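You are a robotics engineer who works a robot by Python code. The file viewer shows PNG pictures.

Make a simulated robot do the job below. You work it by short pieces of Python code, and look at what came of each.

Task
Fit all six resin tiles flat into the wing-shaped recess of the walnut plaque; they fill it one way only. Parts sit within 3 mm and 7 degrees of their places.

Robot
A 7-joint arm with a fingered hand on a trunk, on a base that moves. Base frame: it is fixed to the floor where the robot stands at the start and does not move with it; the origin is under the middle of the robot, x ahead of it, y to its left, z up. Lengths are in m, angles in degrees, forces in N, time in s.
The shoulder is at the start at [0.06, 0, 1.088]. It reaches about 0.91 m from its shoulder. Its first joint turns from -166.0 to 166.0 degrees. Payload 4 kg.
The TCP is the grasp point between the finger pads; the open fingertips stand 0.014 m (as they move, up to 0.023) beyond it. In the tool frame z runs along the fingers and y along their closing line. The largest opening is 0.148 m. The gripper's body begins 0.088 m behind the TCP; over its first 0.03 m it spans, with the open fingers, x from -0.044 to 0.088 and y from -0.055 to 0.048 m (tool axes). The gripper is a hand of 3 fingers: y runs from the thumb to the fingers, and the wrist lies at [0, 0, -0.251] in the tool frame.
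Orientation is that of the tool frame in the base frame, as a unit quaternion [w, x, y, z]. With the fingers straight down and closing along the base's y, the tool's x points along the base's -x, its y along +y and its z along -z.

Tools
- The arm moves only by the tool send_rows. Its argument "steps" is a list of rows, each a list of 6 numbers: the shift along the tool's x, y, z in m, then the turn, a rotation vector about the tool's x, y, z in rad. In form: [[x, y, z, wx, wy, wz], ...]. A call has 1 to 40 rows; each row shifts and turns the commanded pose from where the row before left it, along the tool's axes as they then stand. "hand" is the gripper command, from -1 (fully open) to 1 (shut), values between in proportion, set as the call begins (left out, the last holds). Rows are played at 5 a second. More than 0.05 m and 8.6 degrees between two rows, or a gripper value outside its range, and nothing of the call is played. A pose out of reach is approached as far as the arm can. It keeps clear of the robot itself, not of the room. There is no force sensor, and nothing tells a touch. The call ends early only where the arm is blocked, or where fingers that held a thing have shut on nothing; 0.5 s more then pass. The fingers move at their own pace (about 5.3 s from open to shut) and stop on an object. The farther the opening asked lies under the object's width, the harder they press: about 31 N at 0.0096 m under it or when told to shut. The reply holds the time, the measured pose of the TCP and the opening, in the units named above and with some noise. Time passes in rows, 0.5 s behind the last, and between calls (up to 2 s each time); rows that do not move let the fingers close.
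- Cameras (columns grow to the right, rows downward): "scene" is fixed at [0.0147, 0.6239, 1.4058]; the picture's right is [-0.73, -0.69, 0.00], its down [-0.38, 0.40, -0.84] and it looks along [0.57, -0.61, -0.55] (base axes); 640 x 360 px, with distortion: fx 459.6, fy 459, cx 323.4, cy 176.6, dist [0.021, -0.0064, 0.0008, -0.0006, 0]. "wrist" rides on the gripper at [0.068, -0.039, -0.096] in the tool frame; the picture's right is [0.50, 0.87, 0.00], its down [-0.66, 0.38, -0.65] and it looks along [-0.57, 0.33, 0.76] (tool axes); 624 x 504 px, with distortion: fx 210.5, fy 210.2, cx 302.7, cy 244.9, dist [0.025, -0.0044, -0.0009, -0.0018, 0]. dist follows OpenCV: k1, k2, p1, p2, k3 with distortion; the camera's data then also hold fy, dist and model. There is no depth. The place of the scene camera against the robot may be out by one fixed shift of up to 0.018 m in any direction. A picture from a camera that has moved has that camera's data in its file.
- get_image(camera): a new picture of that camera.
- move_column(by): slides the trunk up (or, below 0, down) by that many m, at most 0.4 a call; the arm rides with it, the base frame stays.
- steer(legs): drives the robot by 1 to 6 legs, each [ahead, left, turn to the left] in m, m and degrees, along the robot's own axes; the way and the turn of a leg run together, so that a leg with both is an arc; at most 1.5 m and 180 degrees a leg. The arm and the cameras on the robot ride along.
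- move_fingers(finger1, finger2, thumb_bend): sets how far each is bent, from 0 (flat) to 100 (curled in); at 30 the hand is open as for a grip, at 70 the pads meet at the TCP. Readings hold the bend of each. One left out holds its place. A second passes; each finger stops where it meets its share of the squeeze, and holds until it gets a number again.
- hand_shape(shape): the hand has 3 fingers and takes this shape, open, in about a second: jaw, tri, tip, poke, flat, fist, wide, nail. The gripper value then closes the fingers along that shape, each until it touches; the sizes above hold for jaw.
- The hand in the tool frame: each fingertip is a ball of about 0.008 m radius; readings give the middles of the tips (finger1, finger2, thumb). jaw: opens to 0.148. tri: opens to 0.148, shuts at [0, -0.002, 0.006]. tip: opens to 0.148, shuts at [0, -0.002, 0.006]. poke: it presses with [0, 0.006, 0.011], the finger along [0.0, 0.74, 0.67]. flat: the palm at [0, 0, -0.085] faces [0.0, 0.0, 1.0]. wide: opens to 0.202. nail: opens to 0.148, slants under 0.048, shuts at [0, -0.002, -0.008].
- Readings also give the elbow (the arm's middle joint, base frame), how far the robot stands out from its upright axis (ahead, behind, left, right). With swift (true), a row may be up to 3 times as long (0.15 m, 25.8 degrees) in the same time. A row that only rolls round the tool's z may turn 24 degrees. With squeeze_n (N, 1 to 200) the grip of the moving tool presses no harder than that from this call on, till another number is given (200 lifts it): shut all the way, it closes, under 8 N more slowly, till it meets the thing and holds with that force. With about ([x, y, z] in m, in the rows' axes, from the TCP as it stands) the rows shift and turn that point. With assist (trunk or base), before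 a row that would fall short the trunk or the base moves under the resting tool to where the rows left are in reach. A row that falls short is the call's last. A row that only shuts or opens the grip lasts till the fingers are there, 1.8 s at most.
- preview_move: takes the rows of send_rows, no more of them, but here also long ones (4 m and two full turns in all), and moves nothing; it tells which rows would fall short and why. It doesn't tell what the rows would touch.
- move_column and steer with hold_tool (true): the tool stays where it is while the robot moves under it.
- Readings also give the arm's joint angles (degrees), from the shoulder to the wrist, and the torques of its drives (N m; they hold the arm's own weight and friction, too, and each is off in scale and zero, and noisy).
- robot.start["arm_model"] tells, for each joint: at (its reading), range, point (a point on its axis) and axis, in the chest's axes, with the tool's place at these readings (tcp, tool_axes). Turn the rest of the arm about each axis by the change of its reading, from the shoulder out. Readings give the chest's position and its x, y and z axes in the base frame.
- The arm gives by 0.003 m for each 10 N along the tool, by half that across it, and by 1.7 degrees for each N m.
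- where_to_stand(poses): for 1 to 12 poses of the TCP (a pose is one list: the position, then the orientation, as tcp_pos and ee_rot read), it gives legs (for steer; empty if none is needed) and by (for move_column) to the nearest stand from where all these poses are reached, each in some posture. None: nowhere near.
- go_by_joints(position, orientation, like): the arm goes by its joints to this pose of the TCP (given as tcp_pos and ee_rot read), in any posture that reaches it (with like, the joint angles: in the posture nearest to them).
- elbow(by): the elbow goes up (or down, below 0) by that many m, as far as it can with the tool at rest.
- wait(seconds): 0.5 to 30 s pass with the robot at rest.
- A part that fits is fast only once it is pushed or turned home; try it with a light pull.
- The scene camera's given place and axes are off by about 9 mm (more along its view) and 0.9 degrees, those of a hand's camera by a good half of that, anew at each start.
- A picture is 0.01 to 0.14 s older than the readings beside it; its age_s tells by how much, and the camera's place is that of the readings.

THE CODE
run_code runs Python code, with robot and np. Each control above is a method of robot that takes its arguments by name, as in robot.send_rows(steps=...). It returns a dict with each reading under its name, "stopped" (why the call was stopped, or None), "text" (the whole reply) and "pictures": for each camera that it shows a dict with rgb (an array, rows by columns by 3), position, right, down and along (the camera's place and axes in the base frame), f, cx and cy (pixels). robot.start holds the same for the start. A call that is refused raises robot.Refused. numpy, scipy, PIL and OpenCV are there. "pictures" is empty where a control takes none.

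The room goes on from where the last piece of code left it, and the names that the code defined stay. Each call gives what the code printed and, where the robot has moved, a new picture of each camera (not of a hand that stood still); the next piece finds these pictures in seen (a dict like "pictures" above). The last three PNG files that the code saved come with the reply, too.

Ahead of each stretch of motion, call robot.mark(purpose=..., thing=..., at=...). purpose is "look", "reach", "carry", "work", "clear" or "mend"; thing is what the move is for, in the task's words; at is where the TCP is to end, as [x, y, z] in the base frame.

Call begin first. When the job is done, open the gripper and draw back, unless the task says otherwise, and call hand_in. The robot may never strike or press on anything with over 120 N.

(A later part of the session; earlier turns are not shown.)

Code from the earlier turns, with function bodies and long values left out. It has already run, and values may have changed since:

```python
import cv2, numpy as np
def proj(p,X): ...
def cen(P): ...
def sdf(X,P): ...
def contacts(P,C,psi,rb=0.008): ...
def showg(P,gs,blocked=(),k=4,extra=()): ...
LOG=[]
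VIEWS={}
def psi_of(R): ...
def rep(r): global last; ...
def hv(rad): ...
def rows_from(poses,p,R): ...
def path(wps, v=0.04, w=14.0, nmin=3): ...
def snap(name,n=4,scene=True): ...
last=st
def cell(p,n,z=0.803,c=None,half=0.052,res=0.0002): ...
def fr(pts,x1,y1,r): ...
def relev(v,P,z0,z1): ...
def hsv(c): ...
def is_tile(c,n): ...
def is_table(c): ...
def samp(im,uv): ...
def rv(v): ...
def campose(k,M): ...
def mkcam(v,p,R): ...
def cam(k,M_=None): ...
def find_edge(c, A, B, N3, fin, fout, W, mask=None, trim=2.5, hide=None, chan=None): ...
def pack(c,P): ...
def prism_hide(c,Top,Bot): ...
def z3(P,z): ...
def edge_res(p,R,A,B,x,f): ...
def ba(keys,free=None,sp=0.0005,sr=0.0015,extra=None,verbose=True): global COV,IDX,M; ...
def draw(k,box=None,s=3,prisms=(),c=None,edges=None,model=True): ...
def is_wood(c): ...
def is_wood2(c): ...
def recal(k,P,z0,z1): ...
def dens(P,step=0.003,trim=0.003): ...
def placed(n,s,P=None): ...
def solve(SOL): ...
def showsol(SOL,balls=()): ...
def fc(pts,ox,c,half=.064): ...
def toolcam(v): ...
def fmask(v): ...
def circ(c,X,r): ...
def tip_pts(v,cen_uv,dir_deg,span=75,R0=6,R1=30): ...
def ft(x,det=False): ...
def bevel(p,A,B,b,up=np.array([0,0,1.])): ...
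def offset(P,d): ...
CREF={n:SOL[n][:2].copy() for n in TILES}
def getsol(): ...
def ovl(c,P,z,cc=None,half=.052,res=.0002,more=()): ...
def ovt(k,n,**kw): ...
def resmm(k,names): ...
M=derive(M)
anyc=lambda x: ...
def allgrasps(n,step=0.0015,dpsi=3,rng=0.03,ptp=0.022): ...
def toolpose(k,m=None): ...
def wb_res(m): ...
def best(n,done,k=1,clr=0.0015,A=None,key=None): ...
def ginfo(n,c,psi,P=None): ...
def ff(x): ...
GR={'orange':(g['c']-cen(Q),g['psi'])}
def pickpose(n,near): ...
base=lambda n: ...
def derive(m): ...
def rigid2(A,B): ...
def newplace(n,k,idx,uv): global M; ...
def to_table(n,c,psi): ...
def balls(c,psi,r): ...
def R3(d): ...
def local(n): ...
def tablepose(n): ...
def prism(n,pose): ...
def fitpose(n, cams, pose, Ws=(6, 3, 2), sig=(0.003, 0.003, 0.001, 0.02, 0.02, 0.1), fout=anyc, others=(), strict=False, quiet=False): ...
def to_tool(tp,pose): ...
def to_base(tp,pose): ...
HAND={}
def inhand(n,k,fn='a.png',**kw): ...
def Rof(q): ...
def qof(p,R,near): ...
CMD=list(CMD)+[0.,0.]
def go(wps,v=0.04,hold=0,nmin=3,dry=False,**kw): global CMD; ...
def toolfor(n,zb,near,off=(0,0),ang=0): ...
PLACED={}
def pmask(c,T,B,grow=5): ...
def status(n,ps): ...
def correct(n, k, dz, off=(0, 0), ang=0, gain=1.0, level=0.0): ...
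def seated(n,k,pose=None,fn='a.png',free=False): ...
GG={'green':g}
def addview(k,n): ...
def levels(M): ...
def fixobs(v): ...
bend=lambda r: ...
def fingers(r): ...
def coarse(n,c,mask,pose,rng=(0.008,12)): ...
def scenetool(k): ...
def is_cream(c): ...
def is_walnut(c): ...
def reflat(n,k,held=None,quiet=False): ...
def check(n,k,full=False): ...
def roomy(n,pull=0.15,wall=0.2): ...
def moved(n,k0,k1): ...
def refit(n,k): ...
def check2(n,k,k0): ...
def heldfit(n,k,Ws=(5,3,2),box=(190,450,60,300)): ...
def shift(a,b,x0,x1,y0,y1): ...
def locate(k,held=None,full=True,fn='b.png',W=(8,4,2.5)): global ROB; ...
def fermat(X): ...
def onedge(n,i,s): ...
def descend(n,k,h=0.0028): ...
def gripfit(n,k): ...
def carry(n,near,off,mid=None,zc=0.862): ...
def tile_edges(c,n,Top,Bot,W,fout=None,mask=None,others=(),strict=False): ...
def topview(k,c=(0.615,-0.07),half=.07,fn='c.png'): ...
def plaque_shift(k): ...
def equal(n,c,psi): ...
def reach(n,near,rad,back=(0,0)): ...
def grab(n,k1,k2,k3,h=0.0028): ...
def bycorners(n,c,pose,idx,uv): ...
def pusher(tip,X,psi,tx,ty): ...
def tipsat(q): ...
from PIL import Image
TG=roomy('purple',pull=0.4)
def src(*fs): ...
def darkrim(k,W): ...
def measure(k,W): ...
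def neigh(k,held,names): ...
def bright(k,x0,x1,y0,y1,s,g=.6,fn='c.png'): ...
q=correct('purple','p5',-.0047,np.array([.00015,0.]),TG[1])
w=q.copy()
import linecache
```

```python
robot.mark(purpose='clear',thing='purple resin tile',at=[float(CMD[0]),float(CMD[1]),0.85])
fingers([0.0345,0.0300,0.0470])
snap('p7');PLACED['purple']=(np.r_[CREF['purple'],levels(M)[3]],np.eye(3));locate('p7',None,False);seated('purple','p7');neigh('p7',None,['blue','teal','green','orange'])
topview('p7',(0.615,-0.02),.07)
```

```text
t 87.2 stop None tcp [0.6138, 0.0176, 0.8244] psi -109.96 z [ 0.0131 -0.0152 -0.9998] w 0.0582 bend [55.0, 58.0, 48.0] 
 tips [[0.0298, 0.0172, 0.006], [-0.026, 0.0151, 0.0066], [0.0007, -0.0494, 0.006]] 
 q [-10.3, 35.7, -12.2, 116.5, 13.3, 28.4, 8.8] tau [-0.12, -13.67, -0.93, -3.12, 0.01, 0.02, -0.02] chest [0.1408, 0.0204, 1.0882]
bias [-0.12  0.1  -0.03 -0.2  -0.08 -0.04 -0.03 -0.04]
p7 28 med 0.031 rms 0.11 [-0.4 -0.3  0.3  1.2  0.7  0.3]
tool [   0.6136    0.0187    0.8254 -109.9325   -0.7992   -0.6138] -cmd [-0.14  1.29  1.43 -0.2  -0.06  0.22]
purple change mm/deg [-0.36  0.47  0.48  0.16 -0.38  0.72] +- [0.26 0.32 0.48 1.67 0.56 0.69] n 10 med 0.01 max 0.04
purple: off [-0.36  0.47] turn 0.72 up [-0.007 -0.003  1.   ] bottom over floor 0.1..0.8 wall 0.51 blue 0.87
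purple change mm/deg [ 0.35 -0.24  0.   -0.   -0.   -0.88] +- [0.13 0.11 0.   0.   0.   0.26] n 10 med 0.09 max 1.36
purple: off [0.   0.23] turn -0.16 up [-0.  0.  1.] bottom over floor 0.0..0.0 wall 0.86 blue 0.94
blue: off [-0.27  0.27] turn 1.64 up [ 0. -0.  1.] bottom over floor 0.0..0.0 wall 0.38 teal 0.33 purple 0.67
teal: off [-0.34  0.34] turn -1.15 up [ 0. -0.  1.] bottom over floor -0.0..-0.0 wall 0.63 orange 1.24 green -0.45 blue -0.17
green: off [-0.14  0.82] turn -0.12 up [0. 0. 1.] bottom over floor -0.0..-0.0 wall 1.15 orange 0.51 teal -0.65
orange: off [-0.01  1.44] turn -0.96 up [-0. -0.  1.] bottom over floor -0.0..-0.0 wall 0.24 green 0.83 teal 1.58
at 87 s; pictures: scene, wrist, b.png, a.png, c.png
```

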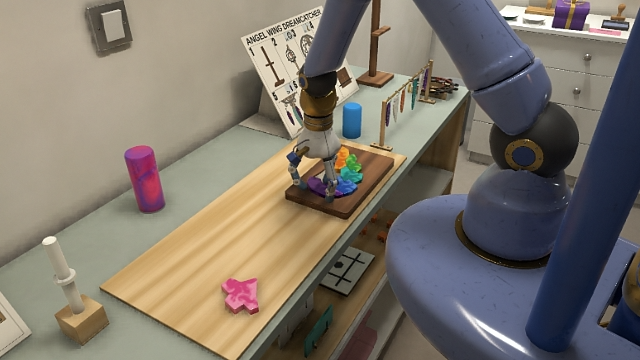

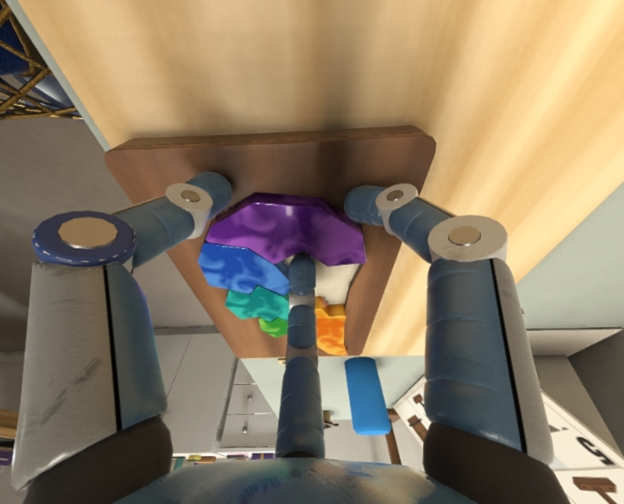

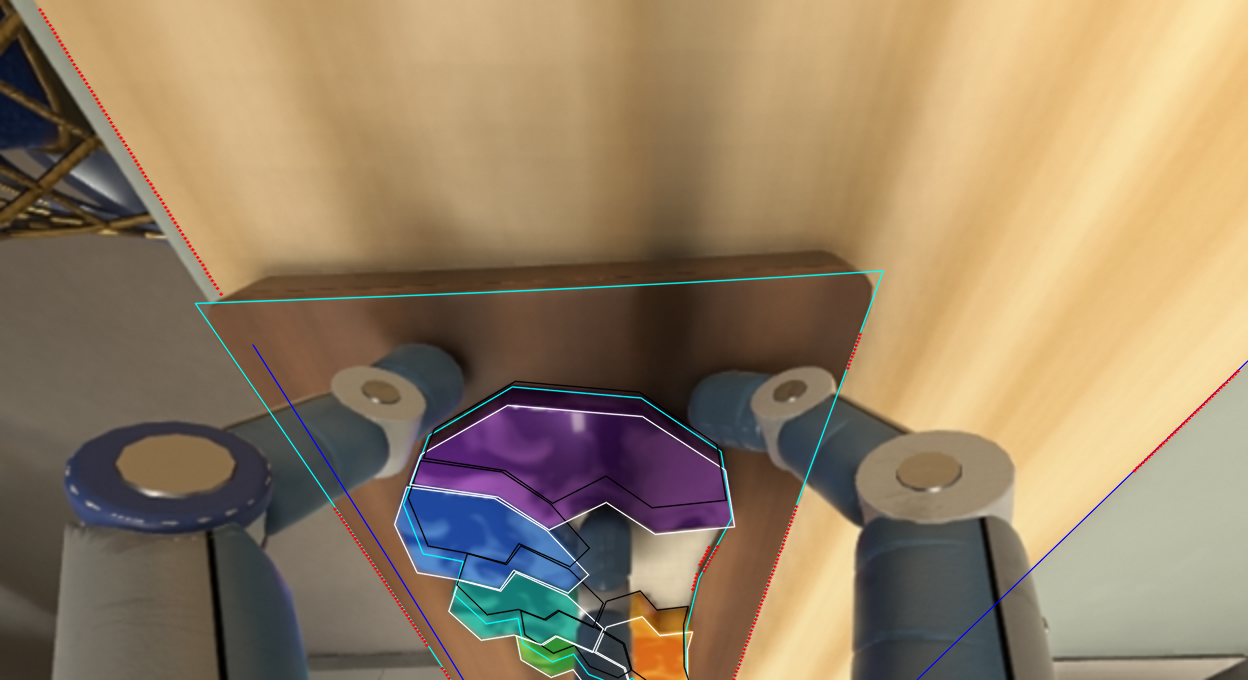

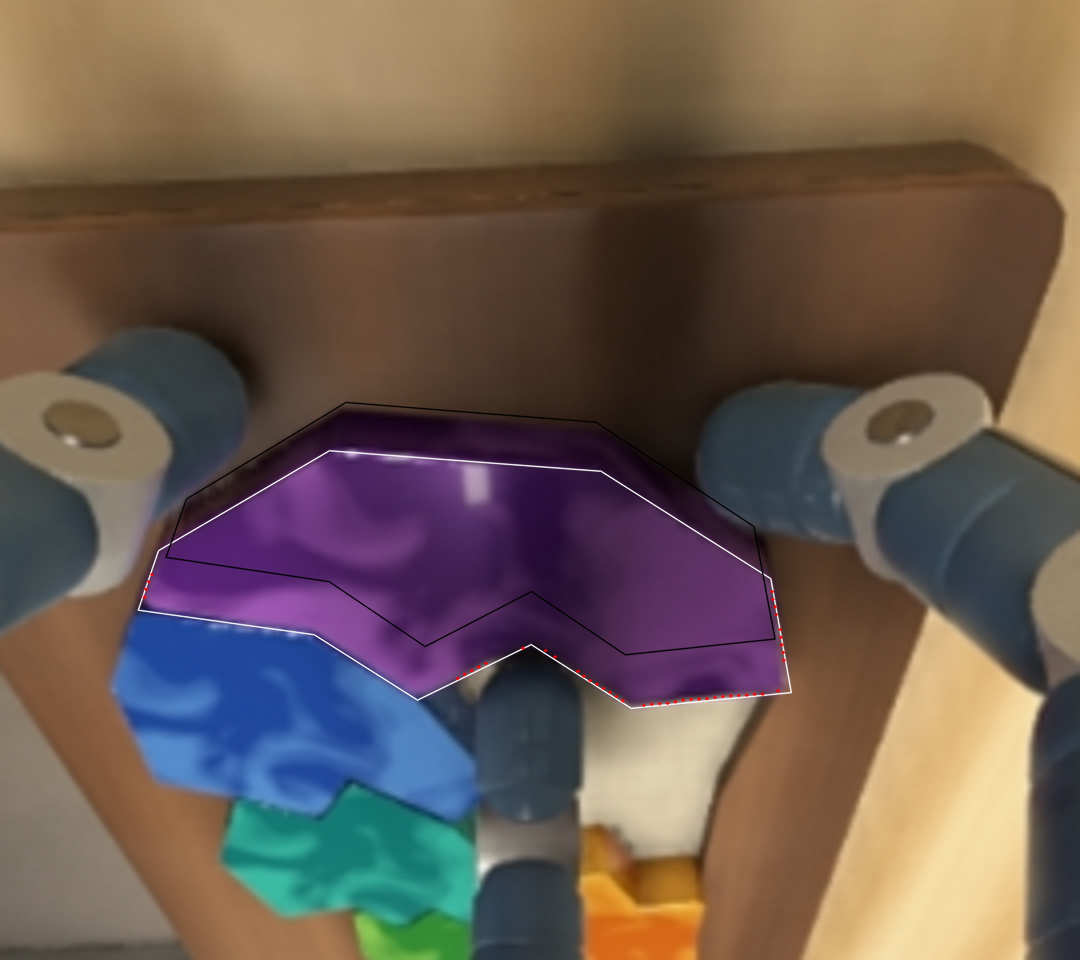

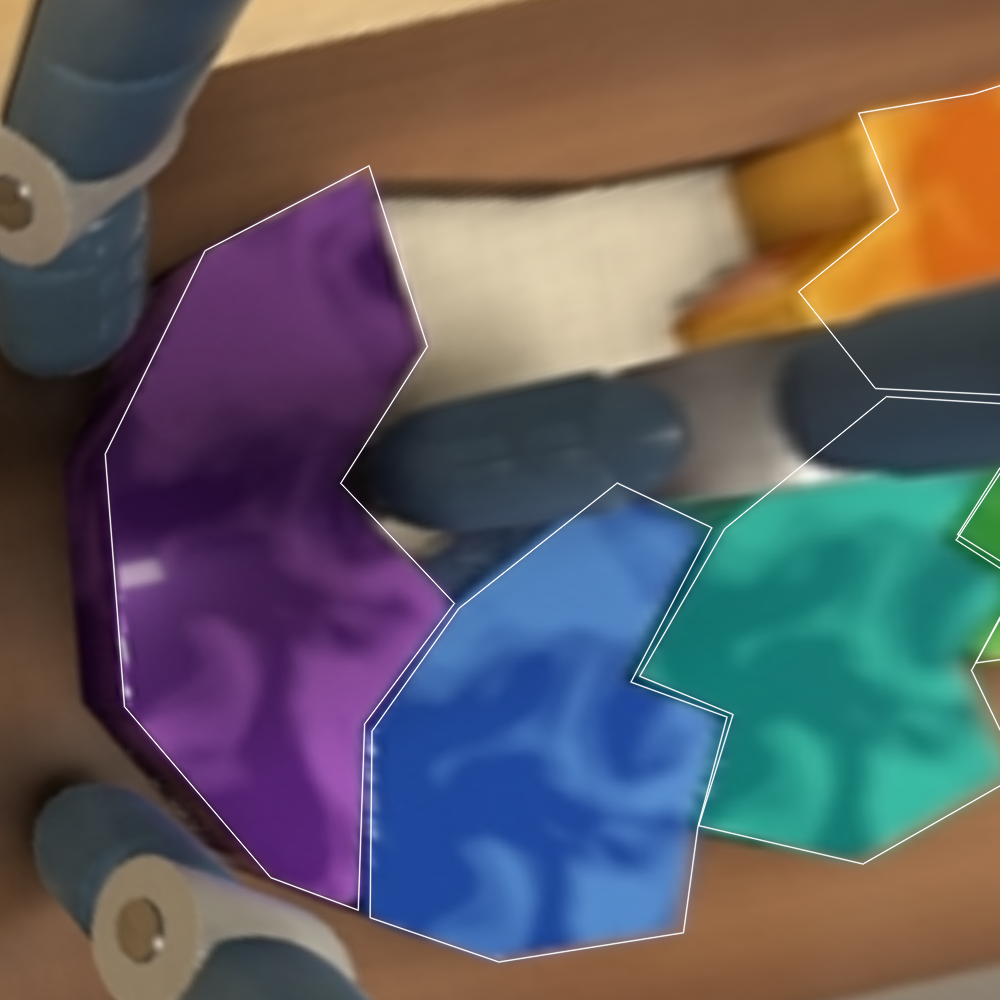

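```python
print(list(VIEWS))
TG=roomy('pink',pull=.05)
for k in [k for k in VIEWS if k[0] in 'tb' and k[1:].isdigit()]:
    v=VIEWS[k]
    if 'd_'+k not in M or np.hypot(v['cmd'][0]-.6,v['cmd'][1]+.04)>.08: continue
    print('==',k,np.round(v['cmd'],3));neigh(k,None,['orange','teal'] if k[0]=='b' else ['orange'])
Q=M['Q_pink'];print((Q*1e3).round(1))
g=ginfo('pink',(0.6289,-0.033),89.5-120);print(g)
Image.fromarray(showg(Q,[g],[prism(m,p)[0][:,:2] for m,p in PLACED.items()],k=1)).resize((1140,1140)).save('c.png')
```

```text
['start', 'v0', 'v1', 'v2', 'S0', 'v3', 'o1', 'o2', 'o3', 'o4', 'o5', 'o6', 'o7', 'o8', 'g1', 'g2', 'g3', 'g4', 'g4b', 'g5', 'g6', 'g7', 'g8', 'g9', 'g10', 't1', 't2', 't3', 't4', 't5', 't6', 't7', 't8', 't9', 'b1', 'b2', 'b3', 'b4', 'b5', 'b6', 'b7', 'b8', 'b9', 'p1', 'p2', 'p3', 'p4', 'p5', 'p6', 'p7']
roomy [0.02 0.41 0.04]
pink: off [0.02 0.41] turn 0.04 up [0. 0. 1.] bottom over floor 0.0..0.0 wall 0.96 orange 0.39 teal 1.12 blue 0.61 purple 0.51
== t4 [   0.585   -0.067    0.841 -238.703    0.819    0.211]
orange: off [0.23 0.59] turn -0.01 up [-0. -0.  1.] bottom over floor 0.0..0.0 wall 0.70 green 0.92 teal 1.28
== t5 [   0.585   -0.07     0.831 -236.549    1.369    0.176]
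orange: off [0.3  0.67] turn -0.02 up [-0. -0.  1.] bottom over floor 0.0..0.0 wall 0.60 green 1.03 teal 1.35
== t6 [   0.586   -0.069    0.827 -236.253    1.368    0.184]
orange: off [0.33 0.73] turn 0.09 up [-0. -0.  1.] bottom over floor 0.0..0.0 wall 0.45 green 1.03 teal 1.32
== t7 [   0.586   -0.069    0.827 -236.253    1.368    0.184]
orange: off [0.45 0.71] turn 0.19 up [-0. -0.  1.] bottom over floor 0.0..0.0 wall 0.24 green 1.02 teal 1.38
== t8 [   0.584   -0.073    0.826 -236.253    1.368    0.184]
orange: off [0.49 0.62] turn 0.24 up [-0. -0.  1.] bottom over floor 0.0..0.0 wall 0.20 green 0.95 teal 1.38
== t9 [   0.582   -0.075    0.826 -236.253    1.368    0.184]
orange: off [0.06 0.48] turn -0.52 up [-0. -0.  1.] bottom over floor 0.0..0.0 wall 0.65 green 0.72 teal 1.43
== b4 [  0.593  -0.031   0.84  -50.427   0.729   0.836]
orange: off [-0.01  0.62] turn -0.68 up [-0. -0.  1.] bottom over floor 0.0..0.0 wall 0.57 green 0.66 teal 1.46
teal: off [0.05 0.25] turn -1.04 up [ 0. -0.  1.] bottom over floor 0.0..0.0 wall 1.04 orange 0.84 green -0.24 blue -0.13
== b5 [  0.593  -0.031   0.84  -50.427   0.729   0.836]
orange: off [0.01 0.59] turn -0.72 up [-0. -0.  1.] bottom over floor 0.0..0.0 wall 0.54 green 0.65 teal 1.50
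teal: off [0.03 0.24] turn -1.03 up [ 0. -0.  1.] bottom over floor 0.0..0.0 wall 1.03 orange 0.85 green -0.25 blue -0.11
== b6 [  0.601  -0.029   0.835 -59.492   0.868   0.736]
orange: off [-0.08  0.56] turn -0.82 up [-0. -0.  1.] bottom over floor 0.0..0.0 wall 0.56 green 0.52 teal 1.47
teal: off [-0.03  0.18] turn -1.05 up [ 0. -0.  1.] bottom over floor 0.0..0.0 wall 0.98 orange 0.91 green -0.34 blue -0.06
== b7 [  0.601  -0.029   0.833 -59.492   0.868   0.736]
orange: off [0.06 0.5 ] turn -0.75 up [-0. -0.  1.] bottom over floor 0.0..0.0 wall 0.48 green 0.65 teal 1.57
teal: off [0.03 0.23] turn -1.03 up [ 0. -0.  1.] bottom over floor 0.0..0.0 wall 1.03 orange 0.86 green -0.25 blue -0.10
== b8 [  0.592  -0.031   0.831 -59.5   -13.5     0.   ]
orange: off [-0.21  0.61] turn -0.52 up [-0. -0.  1.] bottom over floor 0.0..0.0 wall 0.89 green 0.52 teal 1.16
teal: off [-0.02  0.19] turn -1.09 up [ 0. -0.  1.] bottom over floor 0.0..0.0 wall 0.99 orange 0.90 green -0.35 blue -0.09
== b9 [  0.591  -0.035   0.831 -59.5   -13.5     0.   ]
orange: off [-0.35  0.65] turn -0.39 up [-0. -0.  1.] bottom over floor 0.0..0.0 wall 1.11 green 0.45 teal 0.94
teal: off [-0.21  0.06] turn -1.12 up [ 0. -0.  1.] bottom over floor -0.0..-0.0 wall 0.82 orange 1.09 green -0.59 blue 0.08
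[[601.2 -14.4]
 [617.5   1.1]
 [636.5 -10.8]
 [662.3  -2.4]
 [664.3  -6.2]
 [664.2 -42.7]
 [669.  -70. ]
 [655.8 -75.5]
 [644.2 -61.5]
 [630.2 -72.7]
 [611.6 -50.8]
 [618.4 -37.1]]
{'cost': 0, 'c': array([ 0.6289, -0.033 ]), 'psi': -30.5, 'r': array([0.04180867, 0.04328897, 0.03459748]), 'ang': array([ 14.0592533 ,   0.3262728 , -19.14489039]), 'com': np.float64(0.00943417904332356), 'cl': 0, 'X': array([[ 0.60831242,  0.00338842],
       [ 0.67218732, -0.03337776],
       [ 0.61134045, -0.0628102 ]])}
0 [ 0.6289 -0.033 ] -30.5 [41.8 43.3 34.6] [ 14.   0. -19.] 9.4 0.0
at 87 s; pictures: c.png
```

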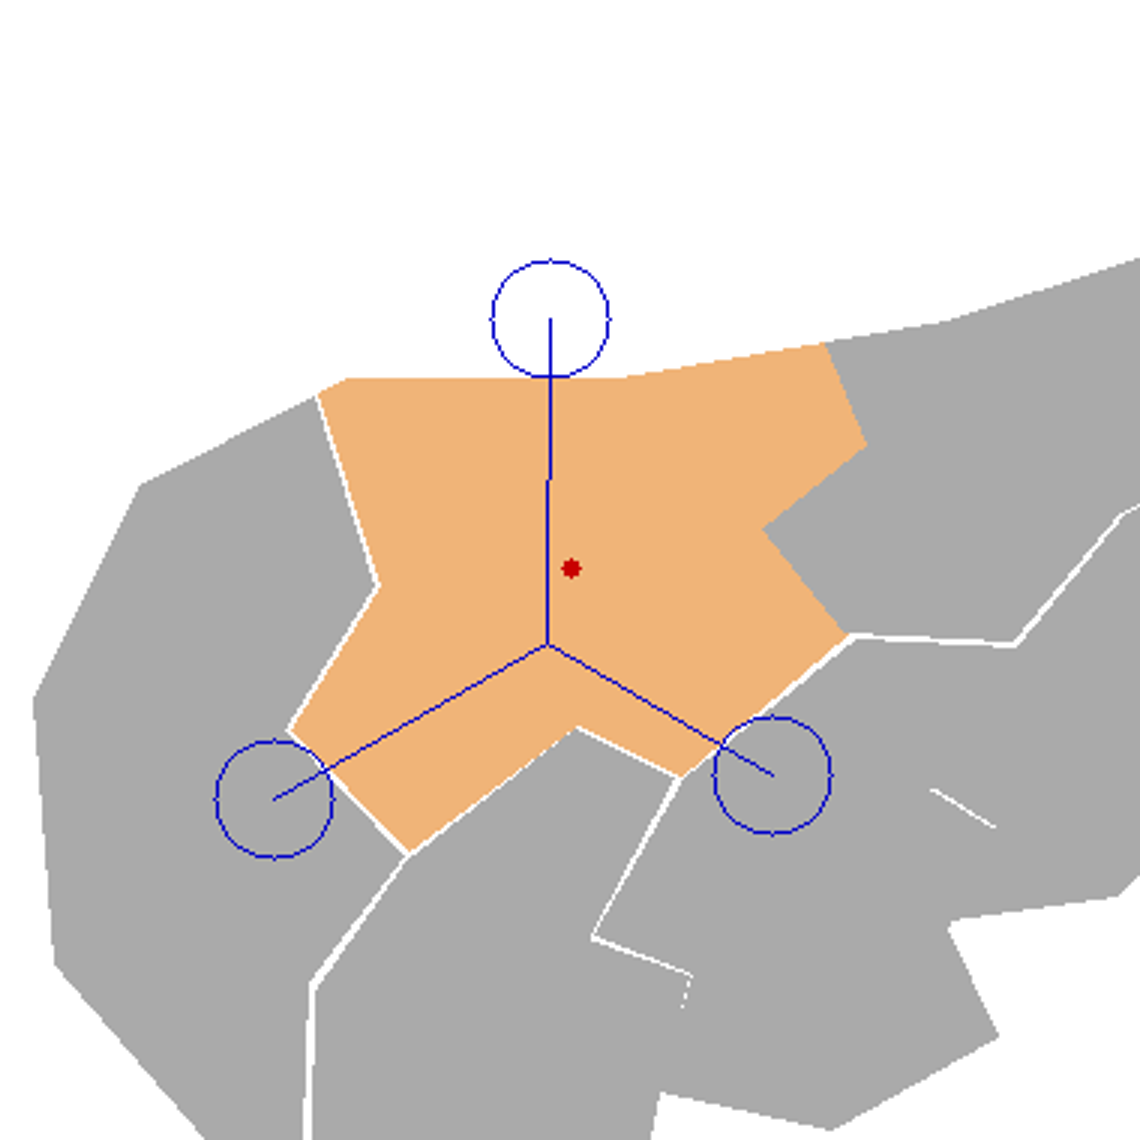

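```python
Q=M['Q_pink'];res=[]
for x in np.arange(.624,.636,.0005):
  for y in np.arange(-.036,-.024,.0005):
    for ps in np.arange(84,102,1.):
        g=ginfo('pink',(x,y),ps)
        dc=np.sqrt(np.maximum(np.linalg.norm(g['X'][:,None]-Q[None],axis=2).min(1)**2-.008**2,0))*1e3
        res.append((np.ptp(g['r'])*1e3,dc.min(),np.abs(g['ang']).max(),x,y,ps,dc,g))
for lim in (1,2,3,5,8):
    c=[r for r in res if r[0]<lim and r[2]<26];b=max(c,key=lambda r:r[1]-.05*r[2]);print(lim,np.round(b[:6],4),b[6].round(1),(b[7]['r']*1e3).round(1),b[7]['ang'].round(0),b[7]['com'])
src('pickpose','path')
```

```text
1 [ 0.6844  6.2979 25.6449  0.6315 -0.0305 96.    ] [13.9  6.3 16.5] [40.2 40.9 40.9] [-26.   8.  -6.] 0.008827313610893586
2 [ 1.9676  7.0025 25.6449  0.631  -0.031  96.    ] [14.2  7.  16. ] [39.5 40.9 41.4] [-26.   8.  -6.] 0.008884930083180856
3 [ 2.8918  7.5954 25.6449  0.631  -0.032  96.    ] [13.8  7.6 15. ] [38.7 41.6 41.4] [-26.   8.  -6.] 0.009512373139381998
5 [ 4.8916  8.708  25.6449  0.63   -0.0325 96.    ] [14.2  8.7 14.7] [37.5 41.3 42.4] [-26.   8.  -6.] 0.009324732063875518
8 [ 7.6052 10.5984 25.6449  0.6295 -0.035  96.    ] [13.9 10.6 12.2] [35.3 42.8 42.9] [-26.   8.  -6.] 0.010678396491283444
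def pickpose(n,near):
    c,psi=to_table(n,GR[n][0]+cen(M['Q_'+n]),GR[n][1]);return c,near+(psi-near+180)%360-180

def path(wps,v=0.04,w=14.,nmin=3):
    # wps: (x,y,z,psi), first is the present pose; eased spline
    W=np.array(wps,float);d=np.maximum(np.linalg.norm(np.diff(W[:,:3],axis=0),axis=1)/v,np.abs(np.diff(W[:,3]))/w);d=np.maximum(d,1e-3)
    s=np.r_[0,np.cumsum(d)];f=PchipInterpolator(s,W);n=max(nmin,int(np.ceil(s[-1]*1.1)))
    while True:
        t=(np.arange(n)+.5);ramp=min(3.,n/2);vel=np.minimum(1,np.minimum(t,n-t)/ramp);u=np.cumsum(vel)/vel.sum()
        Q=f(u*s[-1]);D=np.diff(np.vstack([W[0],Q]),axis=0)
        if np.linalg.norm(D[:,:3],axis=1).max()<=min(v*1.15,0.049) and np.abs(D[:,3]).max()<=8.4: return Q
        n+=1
at 87 s; pictures: none, as the robot has not moved
```

```python
g=ginfo('pink',(0.631,-0.0312),95.);print(g)
GR['pink']=(g['c']-cen(M['Q_pink']),g['psi']);GG['pink']=g
c,psi=pickpose('pink',-40);print(c,psi)
a=np.array(CMD);q=np.r_[c,0.828,psi,0,0]
w0=a.copy();w0[2]+=.014
w1=a+(q-a)*.02;w1[2]=0.852;w2=a+(q-a)*.5;w2[2]=0.866;w3=a+(q-a)*.95;w3[2]=0.846
p=np.r_[g['c'],.84,95,0,0];m=(p+q)/2;m[2]=.865
Q=path([a,w0,w1,w2,w3,q,m,p],0.049,8.4);print(len(Q))
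print(robot.preview_move(steps=rows_from([(x[:3],Rof(x)) for x in Q[1::2]],a[:3],Rof(a)))['text'])
Q=go([w0,w1,w2,w3,q],dry=True);print(Q[:5].round(4))
```

```text
{'cost': 0, 'c': array([ 0.631 , -0.0312]), 'psi': 95.0, 'r': array([0.03900257, 0.04115741, 0.04136225]), 'ang': array([-24.64489039,   8.5592533 ,  -5.1737272 ]), 'com': np.float64(0.00897385582057324), 'cl': 0, 'X': array([[ 0.6145168 , -0.06654833],
       [ 0.60739308,  0.00251418],
       [ 0.67220485, -0.02759504]])}
[0.5181114  0.32656079] -37.8295680036901
31
every row is in reach
fingertips at the last pose, as now bent (base frame): [[0.615, -0.058, 0.836], [0.613, -0.002, 0.836], [0.679, -0.024, 0.836]]
14 every row is in reach
fingertips at the last pose, as now bent (base frame): [[0.505, 0.359, 0.822], [0.548, 0.324, 0.822], [0.488, 0.289, 0.822]]
[[   0.6138    0.0174    0.83   -109.7286   -0.7366   -0.8337]
 [   0.6128    0.0205    0.8483 -109.0211   -0.7294   -0.8255]
 [   0.6076    0.0374    0.8561 -105.0731   -0.6889   -0.7797]
 [   0.5991    0.0649    0.8607  -98.6973   -0.6236   -0.7058]
 [   0.589     0.0974    0.8637  -91.1302   -0.5461   -0.6181]]
at 87 s; pictures: scene, wrist
```

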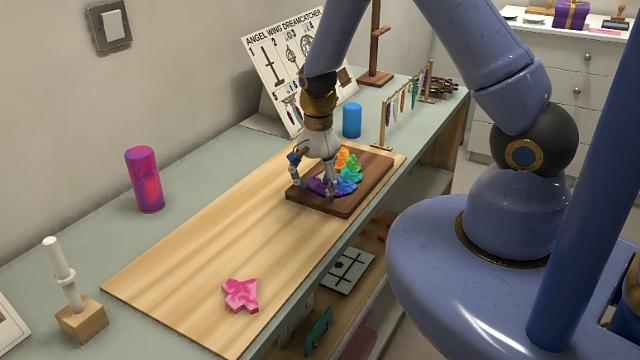

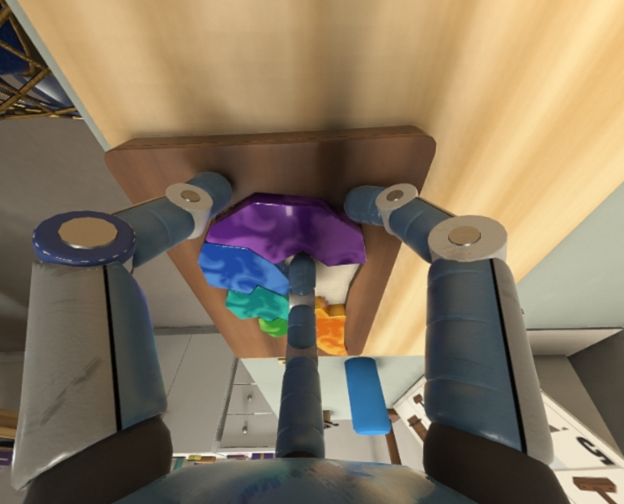

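```python
robot.mark(purpose='reach',thing='pink resin tile',at=[*map(float,c),0.807])
w3=a+(q-a)*.8;w3[2]=0.856;w3[4:]=0
go([w0,w1,w2,w3])
addview('k0','pink')
```

```text
rows 12 cmd [0.5372, 0.2647, 0.856, -52.2094, 0.0, 0.0]
t 90.1 stop None tcp [0.5384, 0.2663, 0.8572] psi -52.46 z [ 0.0045 -0.0044 -1.    ] w 0.0582 bend [55.0, 58.0, 48.0] 
 tips [[0.0304, 0.0183, 0.0064], [-0.026, 0.0151, 0.0066], [0.0007, -0.0494, 0.006]] 
 q [-34.8, 31.5, 1.8, 115.0, -2.3, 33.6, 0.8] tau [0.22, -13.8, 0.65, -3.46, 0.11, -0.04, -0.06] chest [0.1407, 0.0204, 1.0882]
he [  1.35  -1.03   6.86 -10.85  -3.65  -2.53] +- [0.18 0.47 0.55 0.62 0.65 0.71]
sc [-18.     6.84   9.29   6.32   8.99   9.36] +- [1.06 1.07 0.97 1.34 1.07 1.  ]
z [790.07  12.98 809.57   4.12  -0.21] +- [0.76 0.17 0.74 0.07 0.24]
bev [0.47 0.68] +- [0.2  0.26]
gap [0.42 0.07 0.65] +- [0.05 0.1  0.05]
bias [-0.12  0.1  -0.04 -0.2  -0.08 -0.04 -0.03 -0.05]
k0 39 med 0.058 rms 0.17 [ 0.9  0.9  0.2  1.  -0.2 -0.6]
tool [  0.5374   0.2662   0.8567 -52.531   -0.2516  -0.2448] -cmd [ 0.14  1.42  0.66 -0.32 -0.25 -0.24]
k0 pink 0t:-0.4(29) 1t:-0.0(25) 2t:-0.3(34) 3b:-1.1(3) 4b:-0.3(41) 5b:-0.1(59) 6t:-0.1(18) 7t:-0.3(36) 8b:-0.1(26) 9t:-0.2(62) 10t:-0.3(30) 11t:-0.2(41)
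pick (array([0.5180136 , 0.32649661]), np.float64(-37.75899148227785))
at 90 s; pictures: scene, wrist, b.png
```

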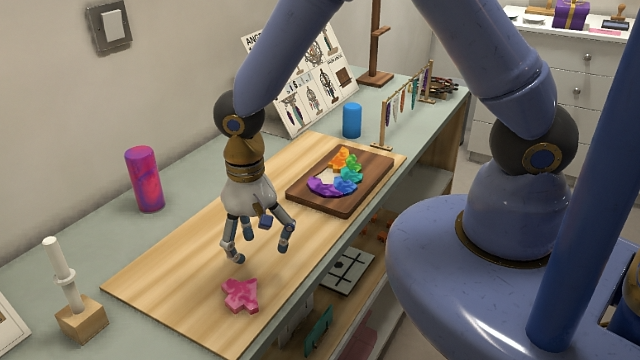

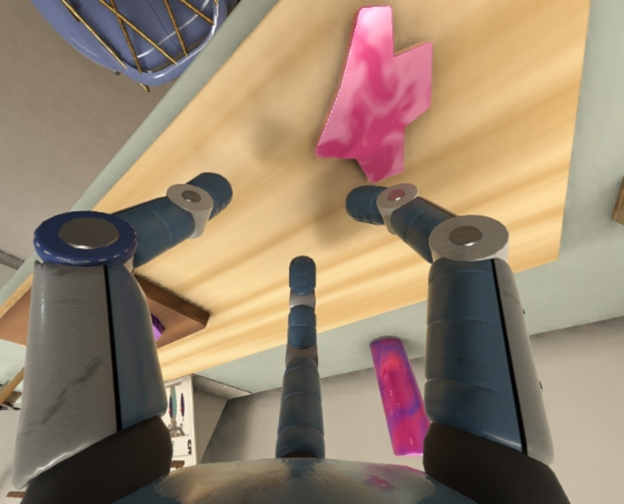

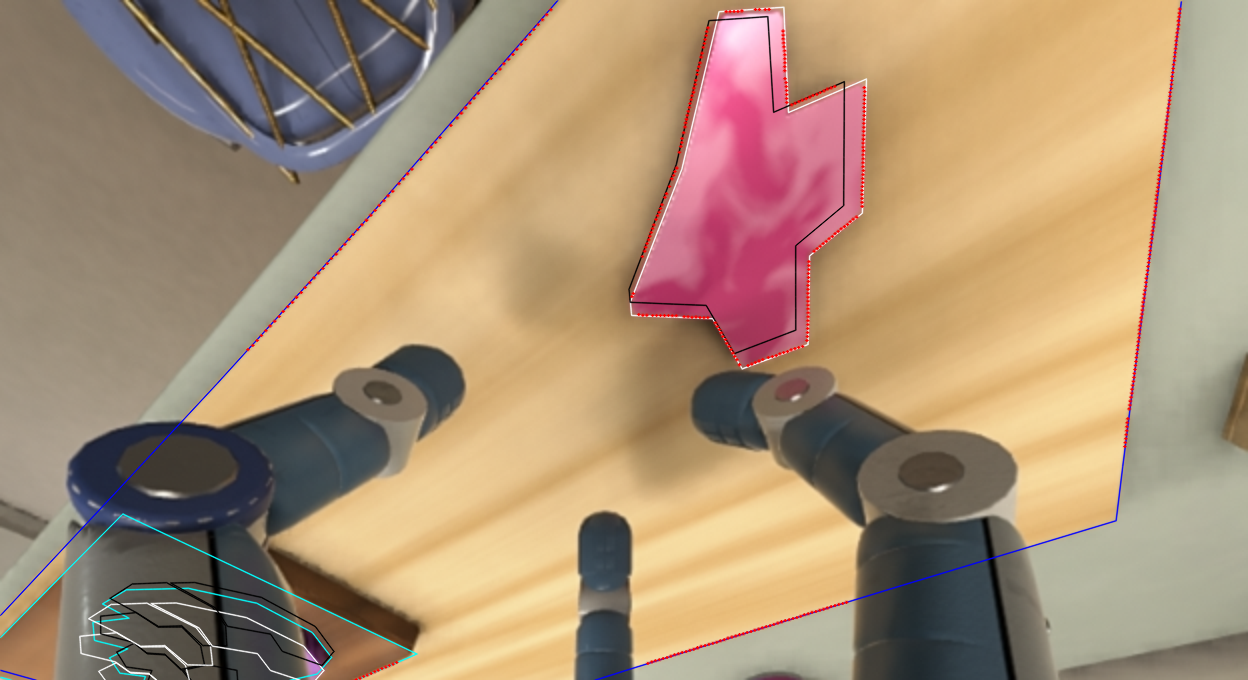

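```python
c,psi=pickpose('pink',-40);a=np.array(CMD);q=np.r_[c[0],c[1]-.0007,0.826,psi,0,0];w=a+(q-a)*.75;w[2]=.843
go([w,q],v=.02,nmin=6,hand=hv(.0465))
addview('k1','pink')
```

```text
rows 6 cmd [0.518, 0.3258, 0.826, -37.759, 0.0, -0.0]
t 91.7 stop None tcp [0.5187, 0.3282, 0.825] psi -37.81 z [ 0.0012 -0.0025 -1.    ] w 0.077 bend [49.0, 49.0, 49.0] 
 tips [[0.0399, 0.0224, 0.006], [-0.0407, 0.0235, 0.0063], [-0.0005, -0.0463, 0.0057]] 
 q [-39.8, 38.5, 5.2, 109.1, -6.2, 32.8, -2.9] tau [0.12, -15.16, 0.86, -3.23, 0.04, -0.01, -0.02] chest [0.1407, 0.0204, 1.0882]
he [  1.33  -1.07   6.89 -10.92  -3.75  -2.44] +- [0.18 0.47 0.54 0.61 0.63 0.69]
sc [-18.15   6.81   9.26   6.24   9.13   9.39] +- [1.04 1.06 0.95 1.34 1.05 0.99]
z [789.98  13.02 809.5    4.12  -0.2 ] +- [0.75 0.17 0.74 0.07 0.24]
bev [0.57 0.74] +- [0.2  0.26]
gap [0.41 0.07 0.65] +- [0.05 0.1  0.05]
bias [-0.12  0.1  -0.03 -0.19 -0.08 -0.03 -0.03 -0.05]
k1 33 med 0.063 rms 0.13 [-0.4 -0.3  0.3 -0.7 -0.8  0.3]
tool [  0.5196   0.3274   0.8259 -37.8506  -0.1561   0.0058] -cmd [ 1.55  1.63 -0.1  -0.09 -0.16  0.01]
k1 pink 0t:-0.5(27) 1t:-0.4(23) 2t:-0.6(39) 3t:-0.4(2) 5t:0.0(47) 6b:-0.2(25) 7t:-0.1(26) 8b:-0.3(26) 9t:-0.1(44) 10t:-0.4(22) 11t:-0.1(29)
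pick (array([0.51807144, 0.32654723]), np.float64(-37.72084803012186))
at 92 s; pictures: scene, wrist, b.png
```

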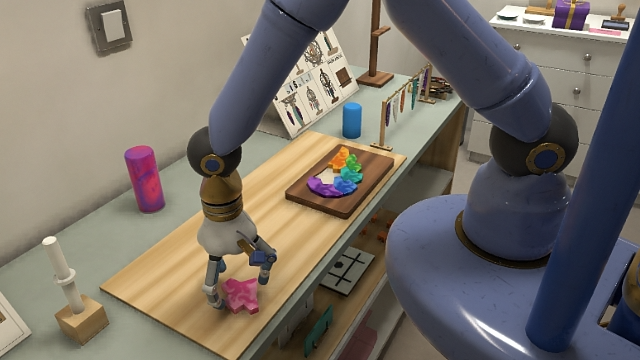

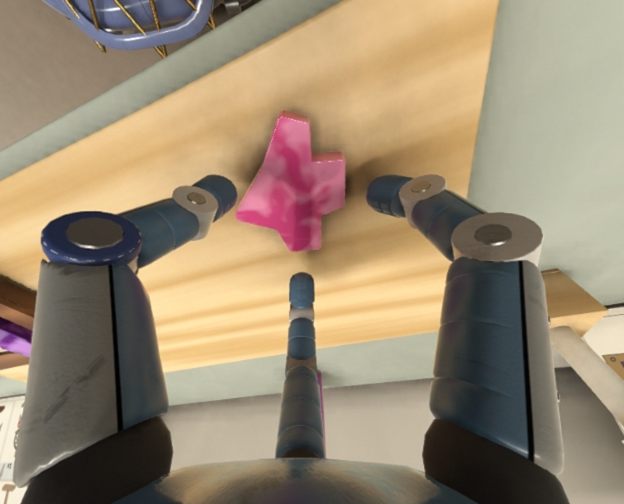

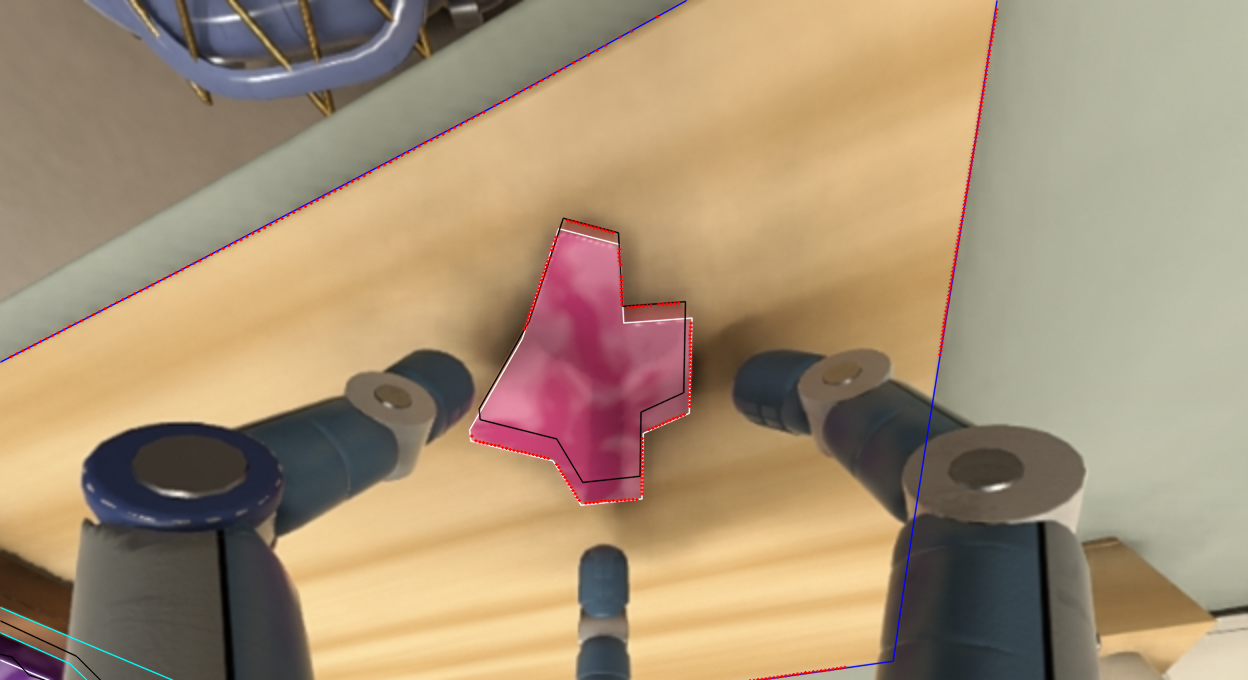

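```python
descend('pink','k1',h=.0033)
snap('k2');locate('k2',None,True)
HAND['pink']=to_tool(toolpose('k2'),tablepose('pink'))
q=qof(*toolpose('k2'),CMD[3]); gg=ginfo('pink',q[:2],q[3],M['pink']);print(gg,q[2]-.014-M['z'][0])
inhand('pink','k2',Ws=(4,2))
```

```text
err [ 0.0015  0.0016 -0.0001 -0.0916 -0.1561  0.0058]
rows 3 cmd [0.517, 0.3254, 0.8071, -37.7208, 0.0, 0.0]
t 92.5 stop None tcp [0.5169, 0.3266, 0.8078] psi -37.92 z [ 0.0012 -0.0025 -1.    ] w 0.077 bend [49.0, 49.0, 49.0] 
 tips [[0.0399, 0.0224, 0.006], [-0.0407, 0.0235, 0.0063], [-0.0005, -0.0463, 0.0057]] 
 q [-40.1, 40.9, 4.9, 109.1, -6.6, 30.4, -2.5] tau [-0.29, -15.57, 0.51, -3.23, -0.01, -0.03, 0.0] chest [0.1408, 0.0205, 1.0882]
he [  1.33  -1.1    6.92 -10.91  -3.64  -2.53] +- [0.18 0.47 0.54 0.6  0.62 0.67]
sc [-18.02   6.71   9.29   6.13   9.01   9.25] +- [1.02 1.06 0.93 1.33 1.04 0.99]
z [789.91  13.07 809.46   4.12  -0.2 ] +- [0.75 0.17 0.73 0.07 0.24]
bev [0.66 0.8 ] +- [0.19 0.25]
gap [0.4  0.07 0.65] +- [0.05 0.1  0.05]
bias [-0.11  0.11 -0.03 -0.19 -0.07 -0.03 -0.02 -0.05]
k2 33 med 0.06 rms 0.12 [ 0.2  0.3 -0.1  1.  -0.3  0.2]
tool [  0.5183   0.3269   0.8076 -37.8589  -0.1869   0.0199] -cmd [ 1.34  1.52  0.45 -0.14 -0.19  0.02]
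{'cost': 0, 'c': array([0.51832832, 0.32692794]), 'psi': np.float64(-37.858918227298346), 'r': array([0.03861501, 0.04085171, 0.04189836]), 'ang': array([-23.88841233,   8.27927337,  -5.06927077]), 'com': np.float64(0.00877635985159209), 'cl': 0, 'X': array([[0.50377477, 0.36269543],
       [0.55879634, 0.32134211],
       [0.4926145 , 0.29384817]])} 0.0036681710357383546
pink change mm/deg [-0.1  -0.   -0.07 -0.02  0.3   0.12] +- [0.08 0.07 0.15 0.23 0.23 0.08] n 21 med 0.06 max 0.39
 tips: off the side [14.3 14.  12.4] height [11.4 11.3 12.4] tile up in tool [-0.0017 -0.008  -1.    ]
at 93 s; pictures: scene, wrist, b.png, a.png
```

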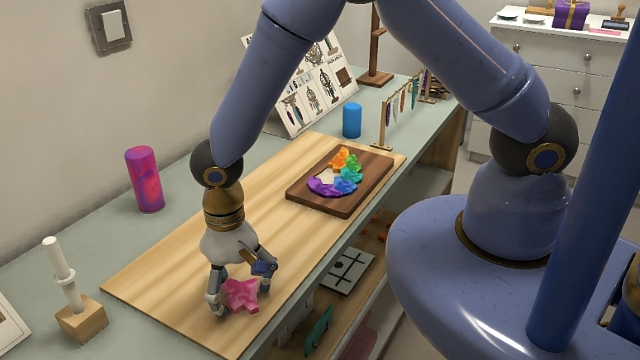

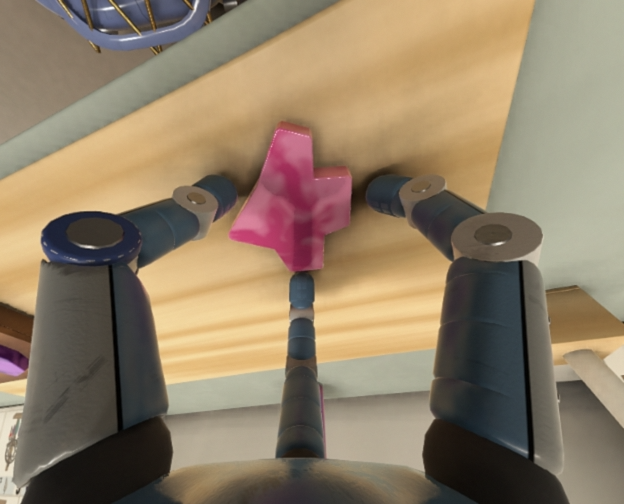

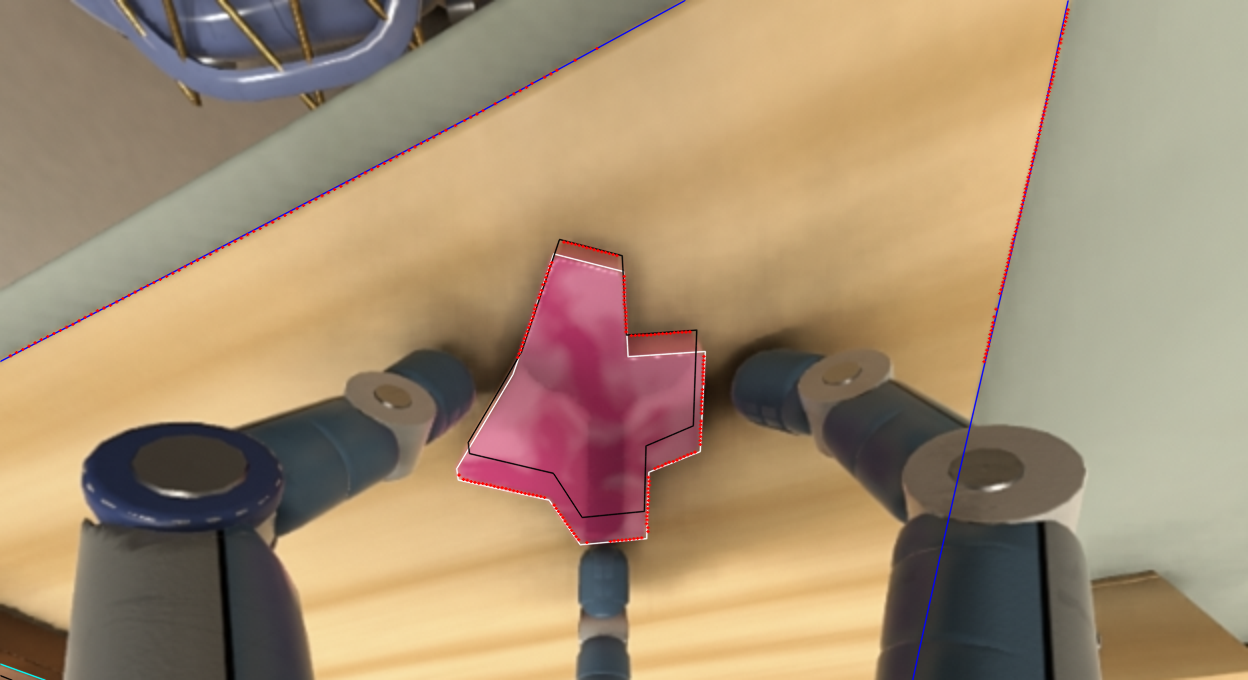

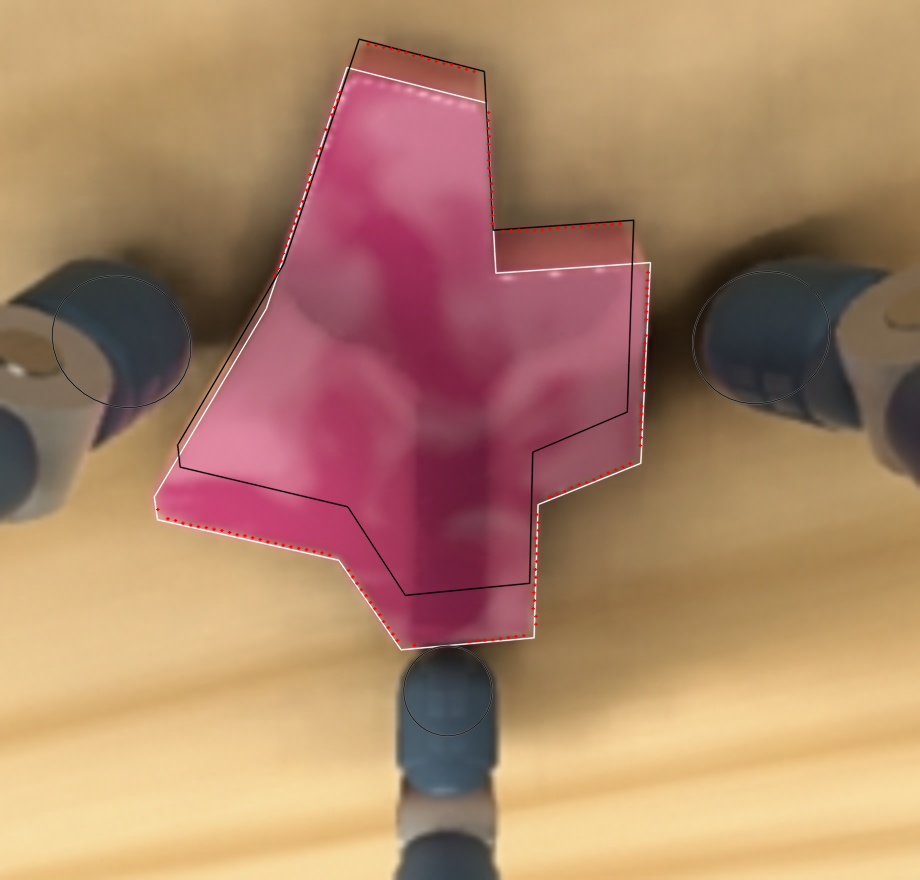

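```python
fingers(gg['r']-np.array([.005,.0047,.0045]))
v=snap('k3');v['fm']=v['mask']=fmask(v);inhand('pink','k3',Ws=(5,3,2),sig=(3e-3,3e-3,2e-3,.05,.05,.1))
```

```text
t 93.7 stop None tcp [0.5169, 0.3266, 0.8081] psi -37.92 z [ 0.0012 -0.0025 -1.    ] w 0.0511 bend [54.0, 53.0, 54.0] 
 tips [[0.0331, 0.019, 0.0066], [-0.0333, 0.0201, 0.0058], [0.0, -0.0377, 0.006]] 
 q [-40.1, 40.8, 4.9, 109.2, -6.6, 30.3, -2.5] tau [-0.09, -15.23, 0.46, -2.88, -0.02, -0.01, -0.02] chest [0.1407, 0.0205, 1.0882]
pink change mm/deg [-1.93 -0.81 -0.13  0.16 -0.25  0.68] +- [0.09 0.08 0.16 0.27 0.26 0.08] n 21 med 0.08 max 0.66
 tips: off the side [5.5 5.3 6. ] height [11.2 11.9 12. ] tile up in tool [ 0.0008 -0.0034 -1.    ]
at 94 s; pictures: scene, wrist, a.png
```

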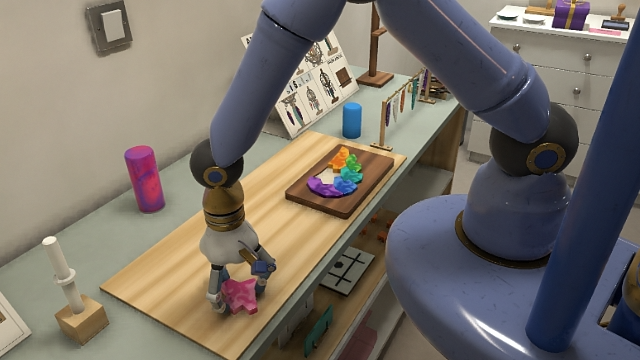

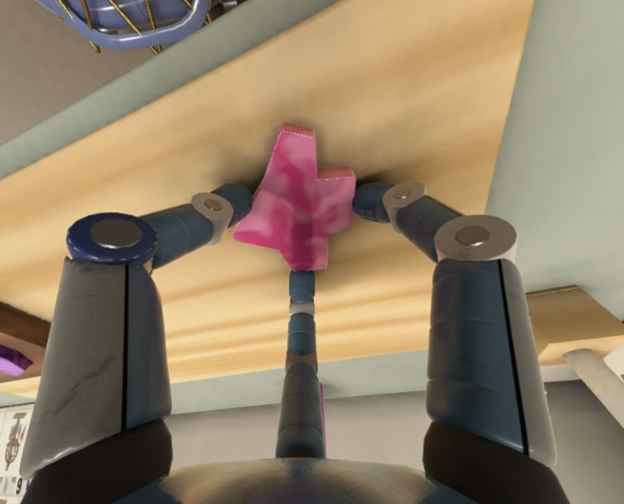

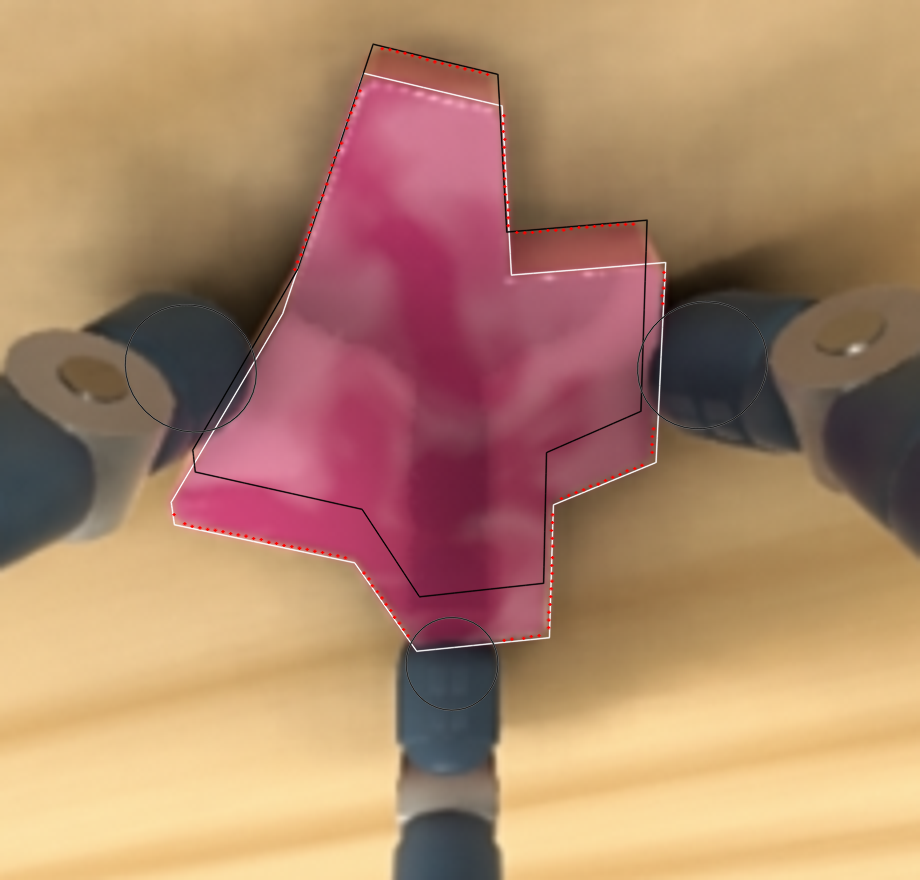

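```python
tc=toolcam(VIEWS['k3']);im=np.clip(VIEWS['k3']['rgb'],0,255).astype(np.uint8).copy();Z=levels(M)
for q,col in [([.607,.05,.85,80,0,0],(255,0,0)),([.61,.04,.848,85,0,0],(0,255,0)),([.603,.062,.855,80,0,0],(0,0,255))]:
    X=(z3(M['Q_pink'],Z[3]+M['z'][1])-q[:3])@Rof(q);cv2.polylines(im,[proj(tc,X).round().astype(np.int32)],True,col,1)
Image.fromarray(im).resize((1248,1008)).save('a.png')
```

```text
at 94 s; pictures: a.png
```

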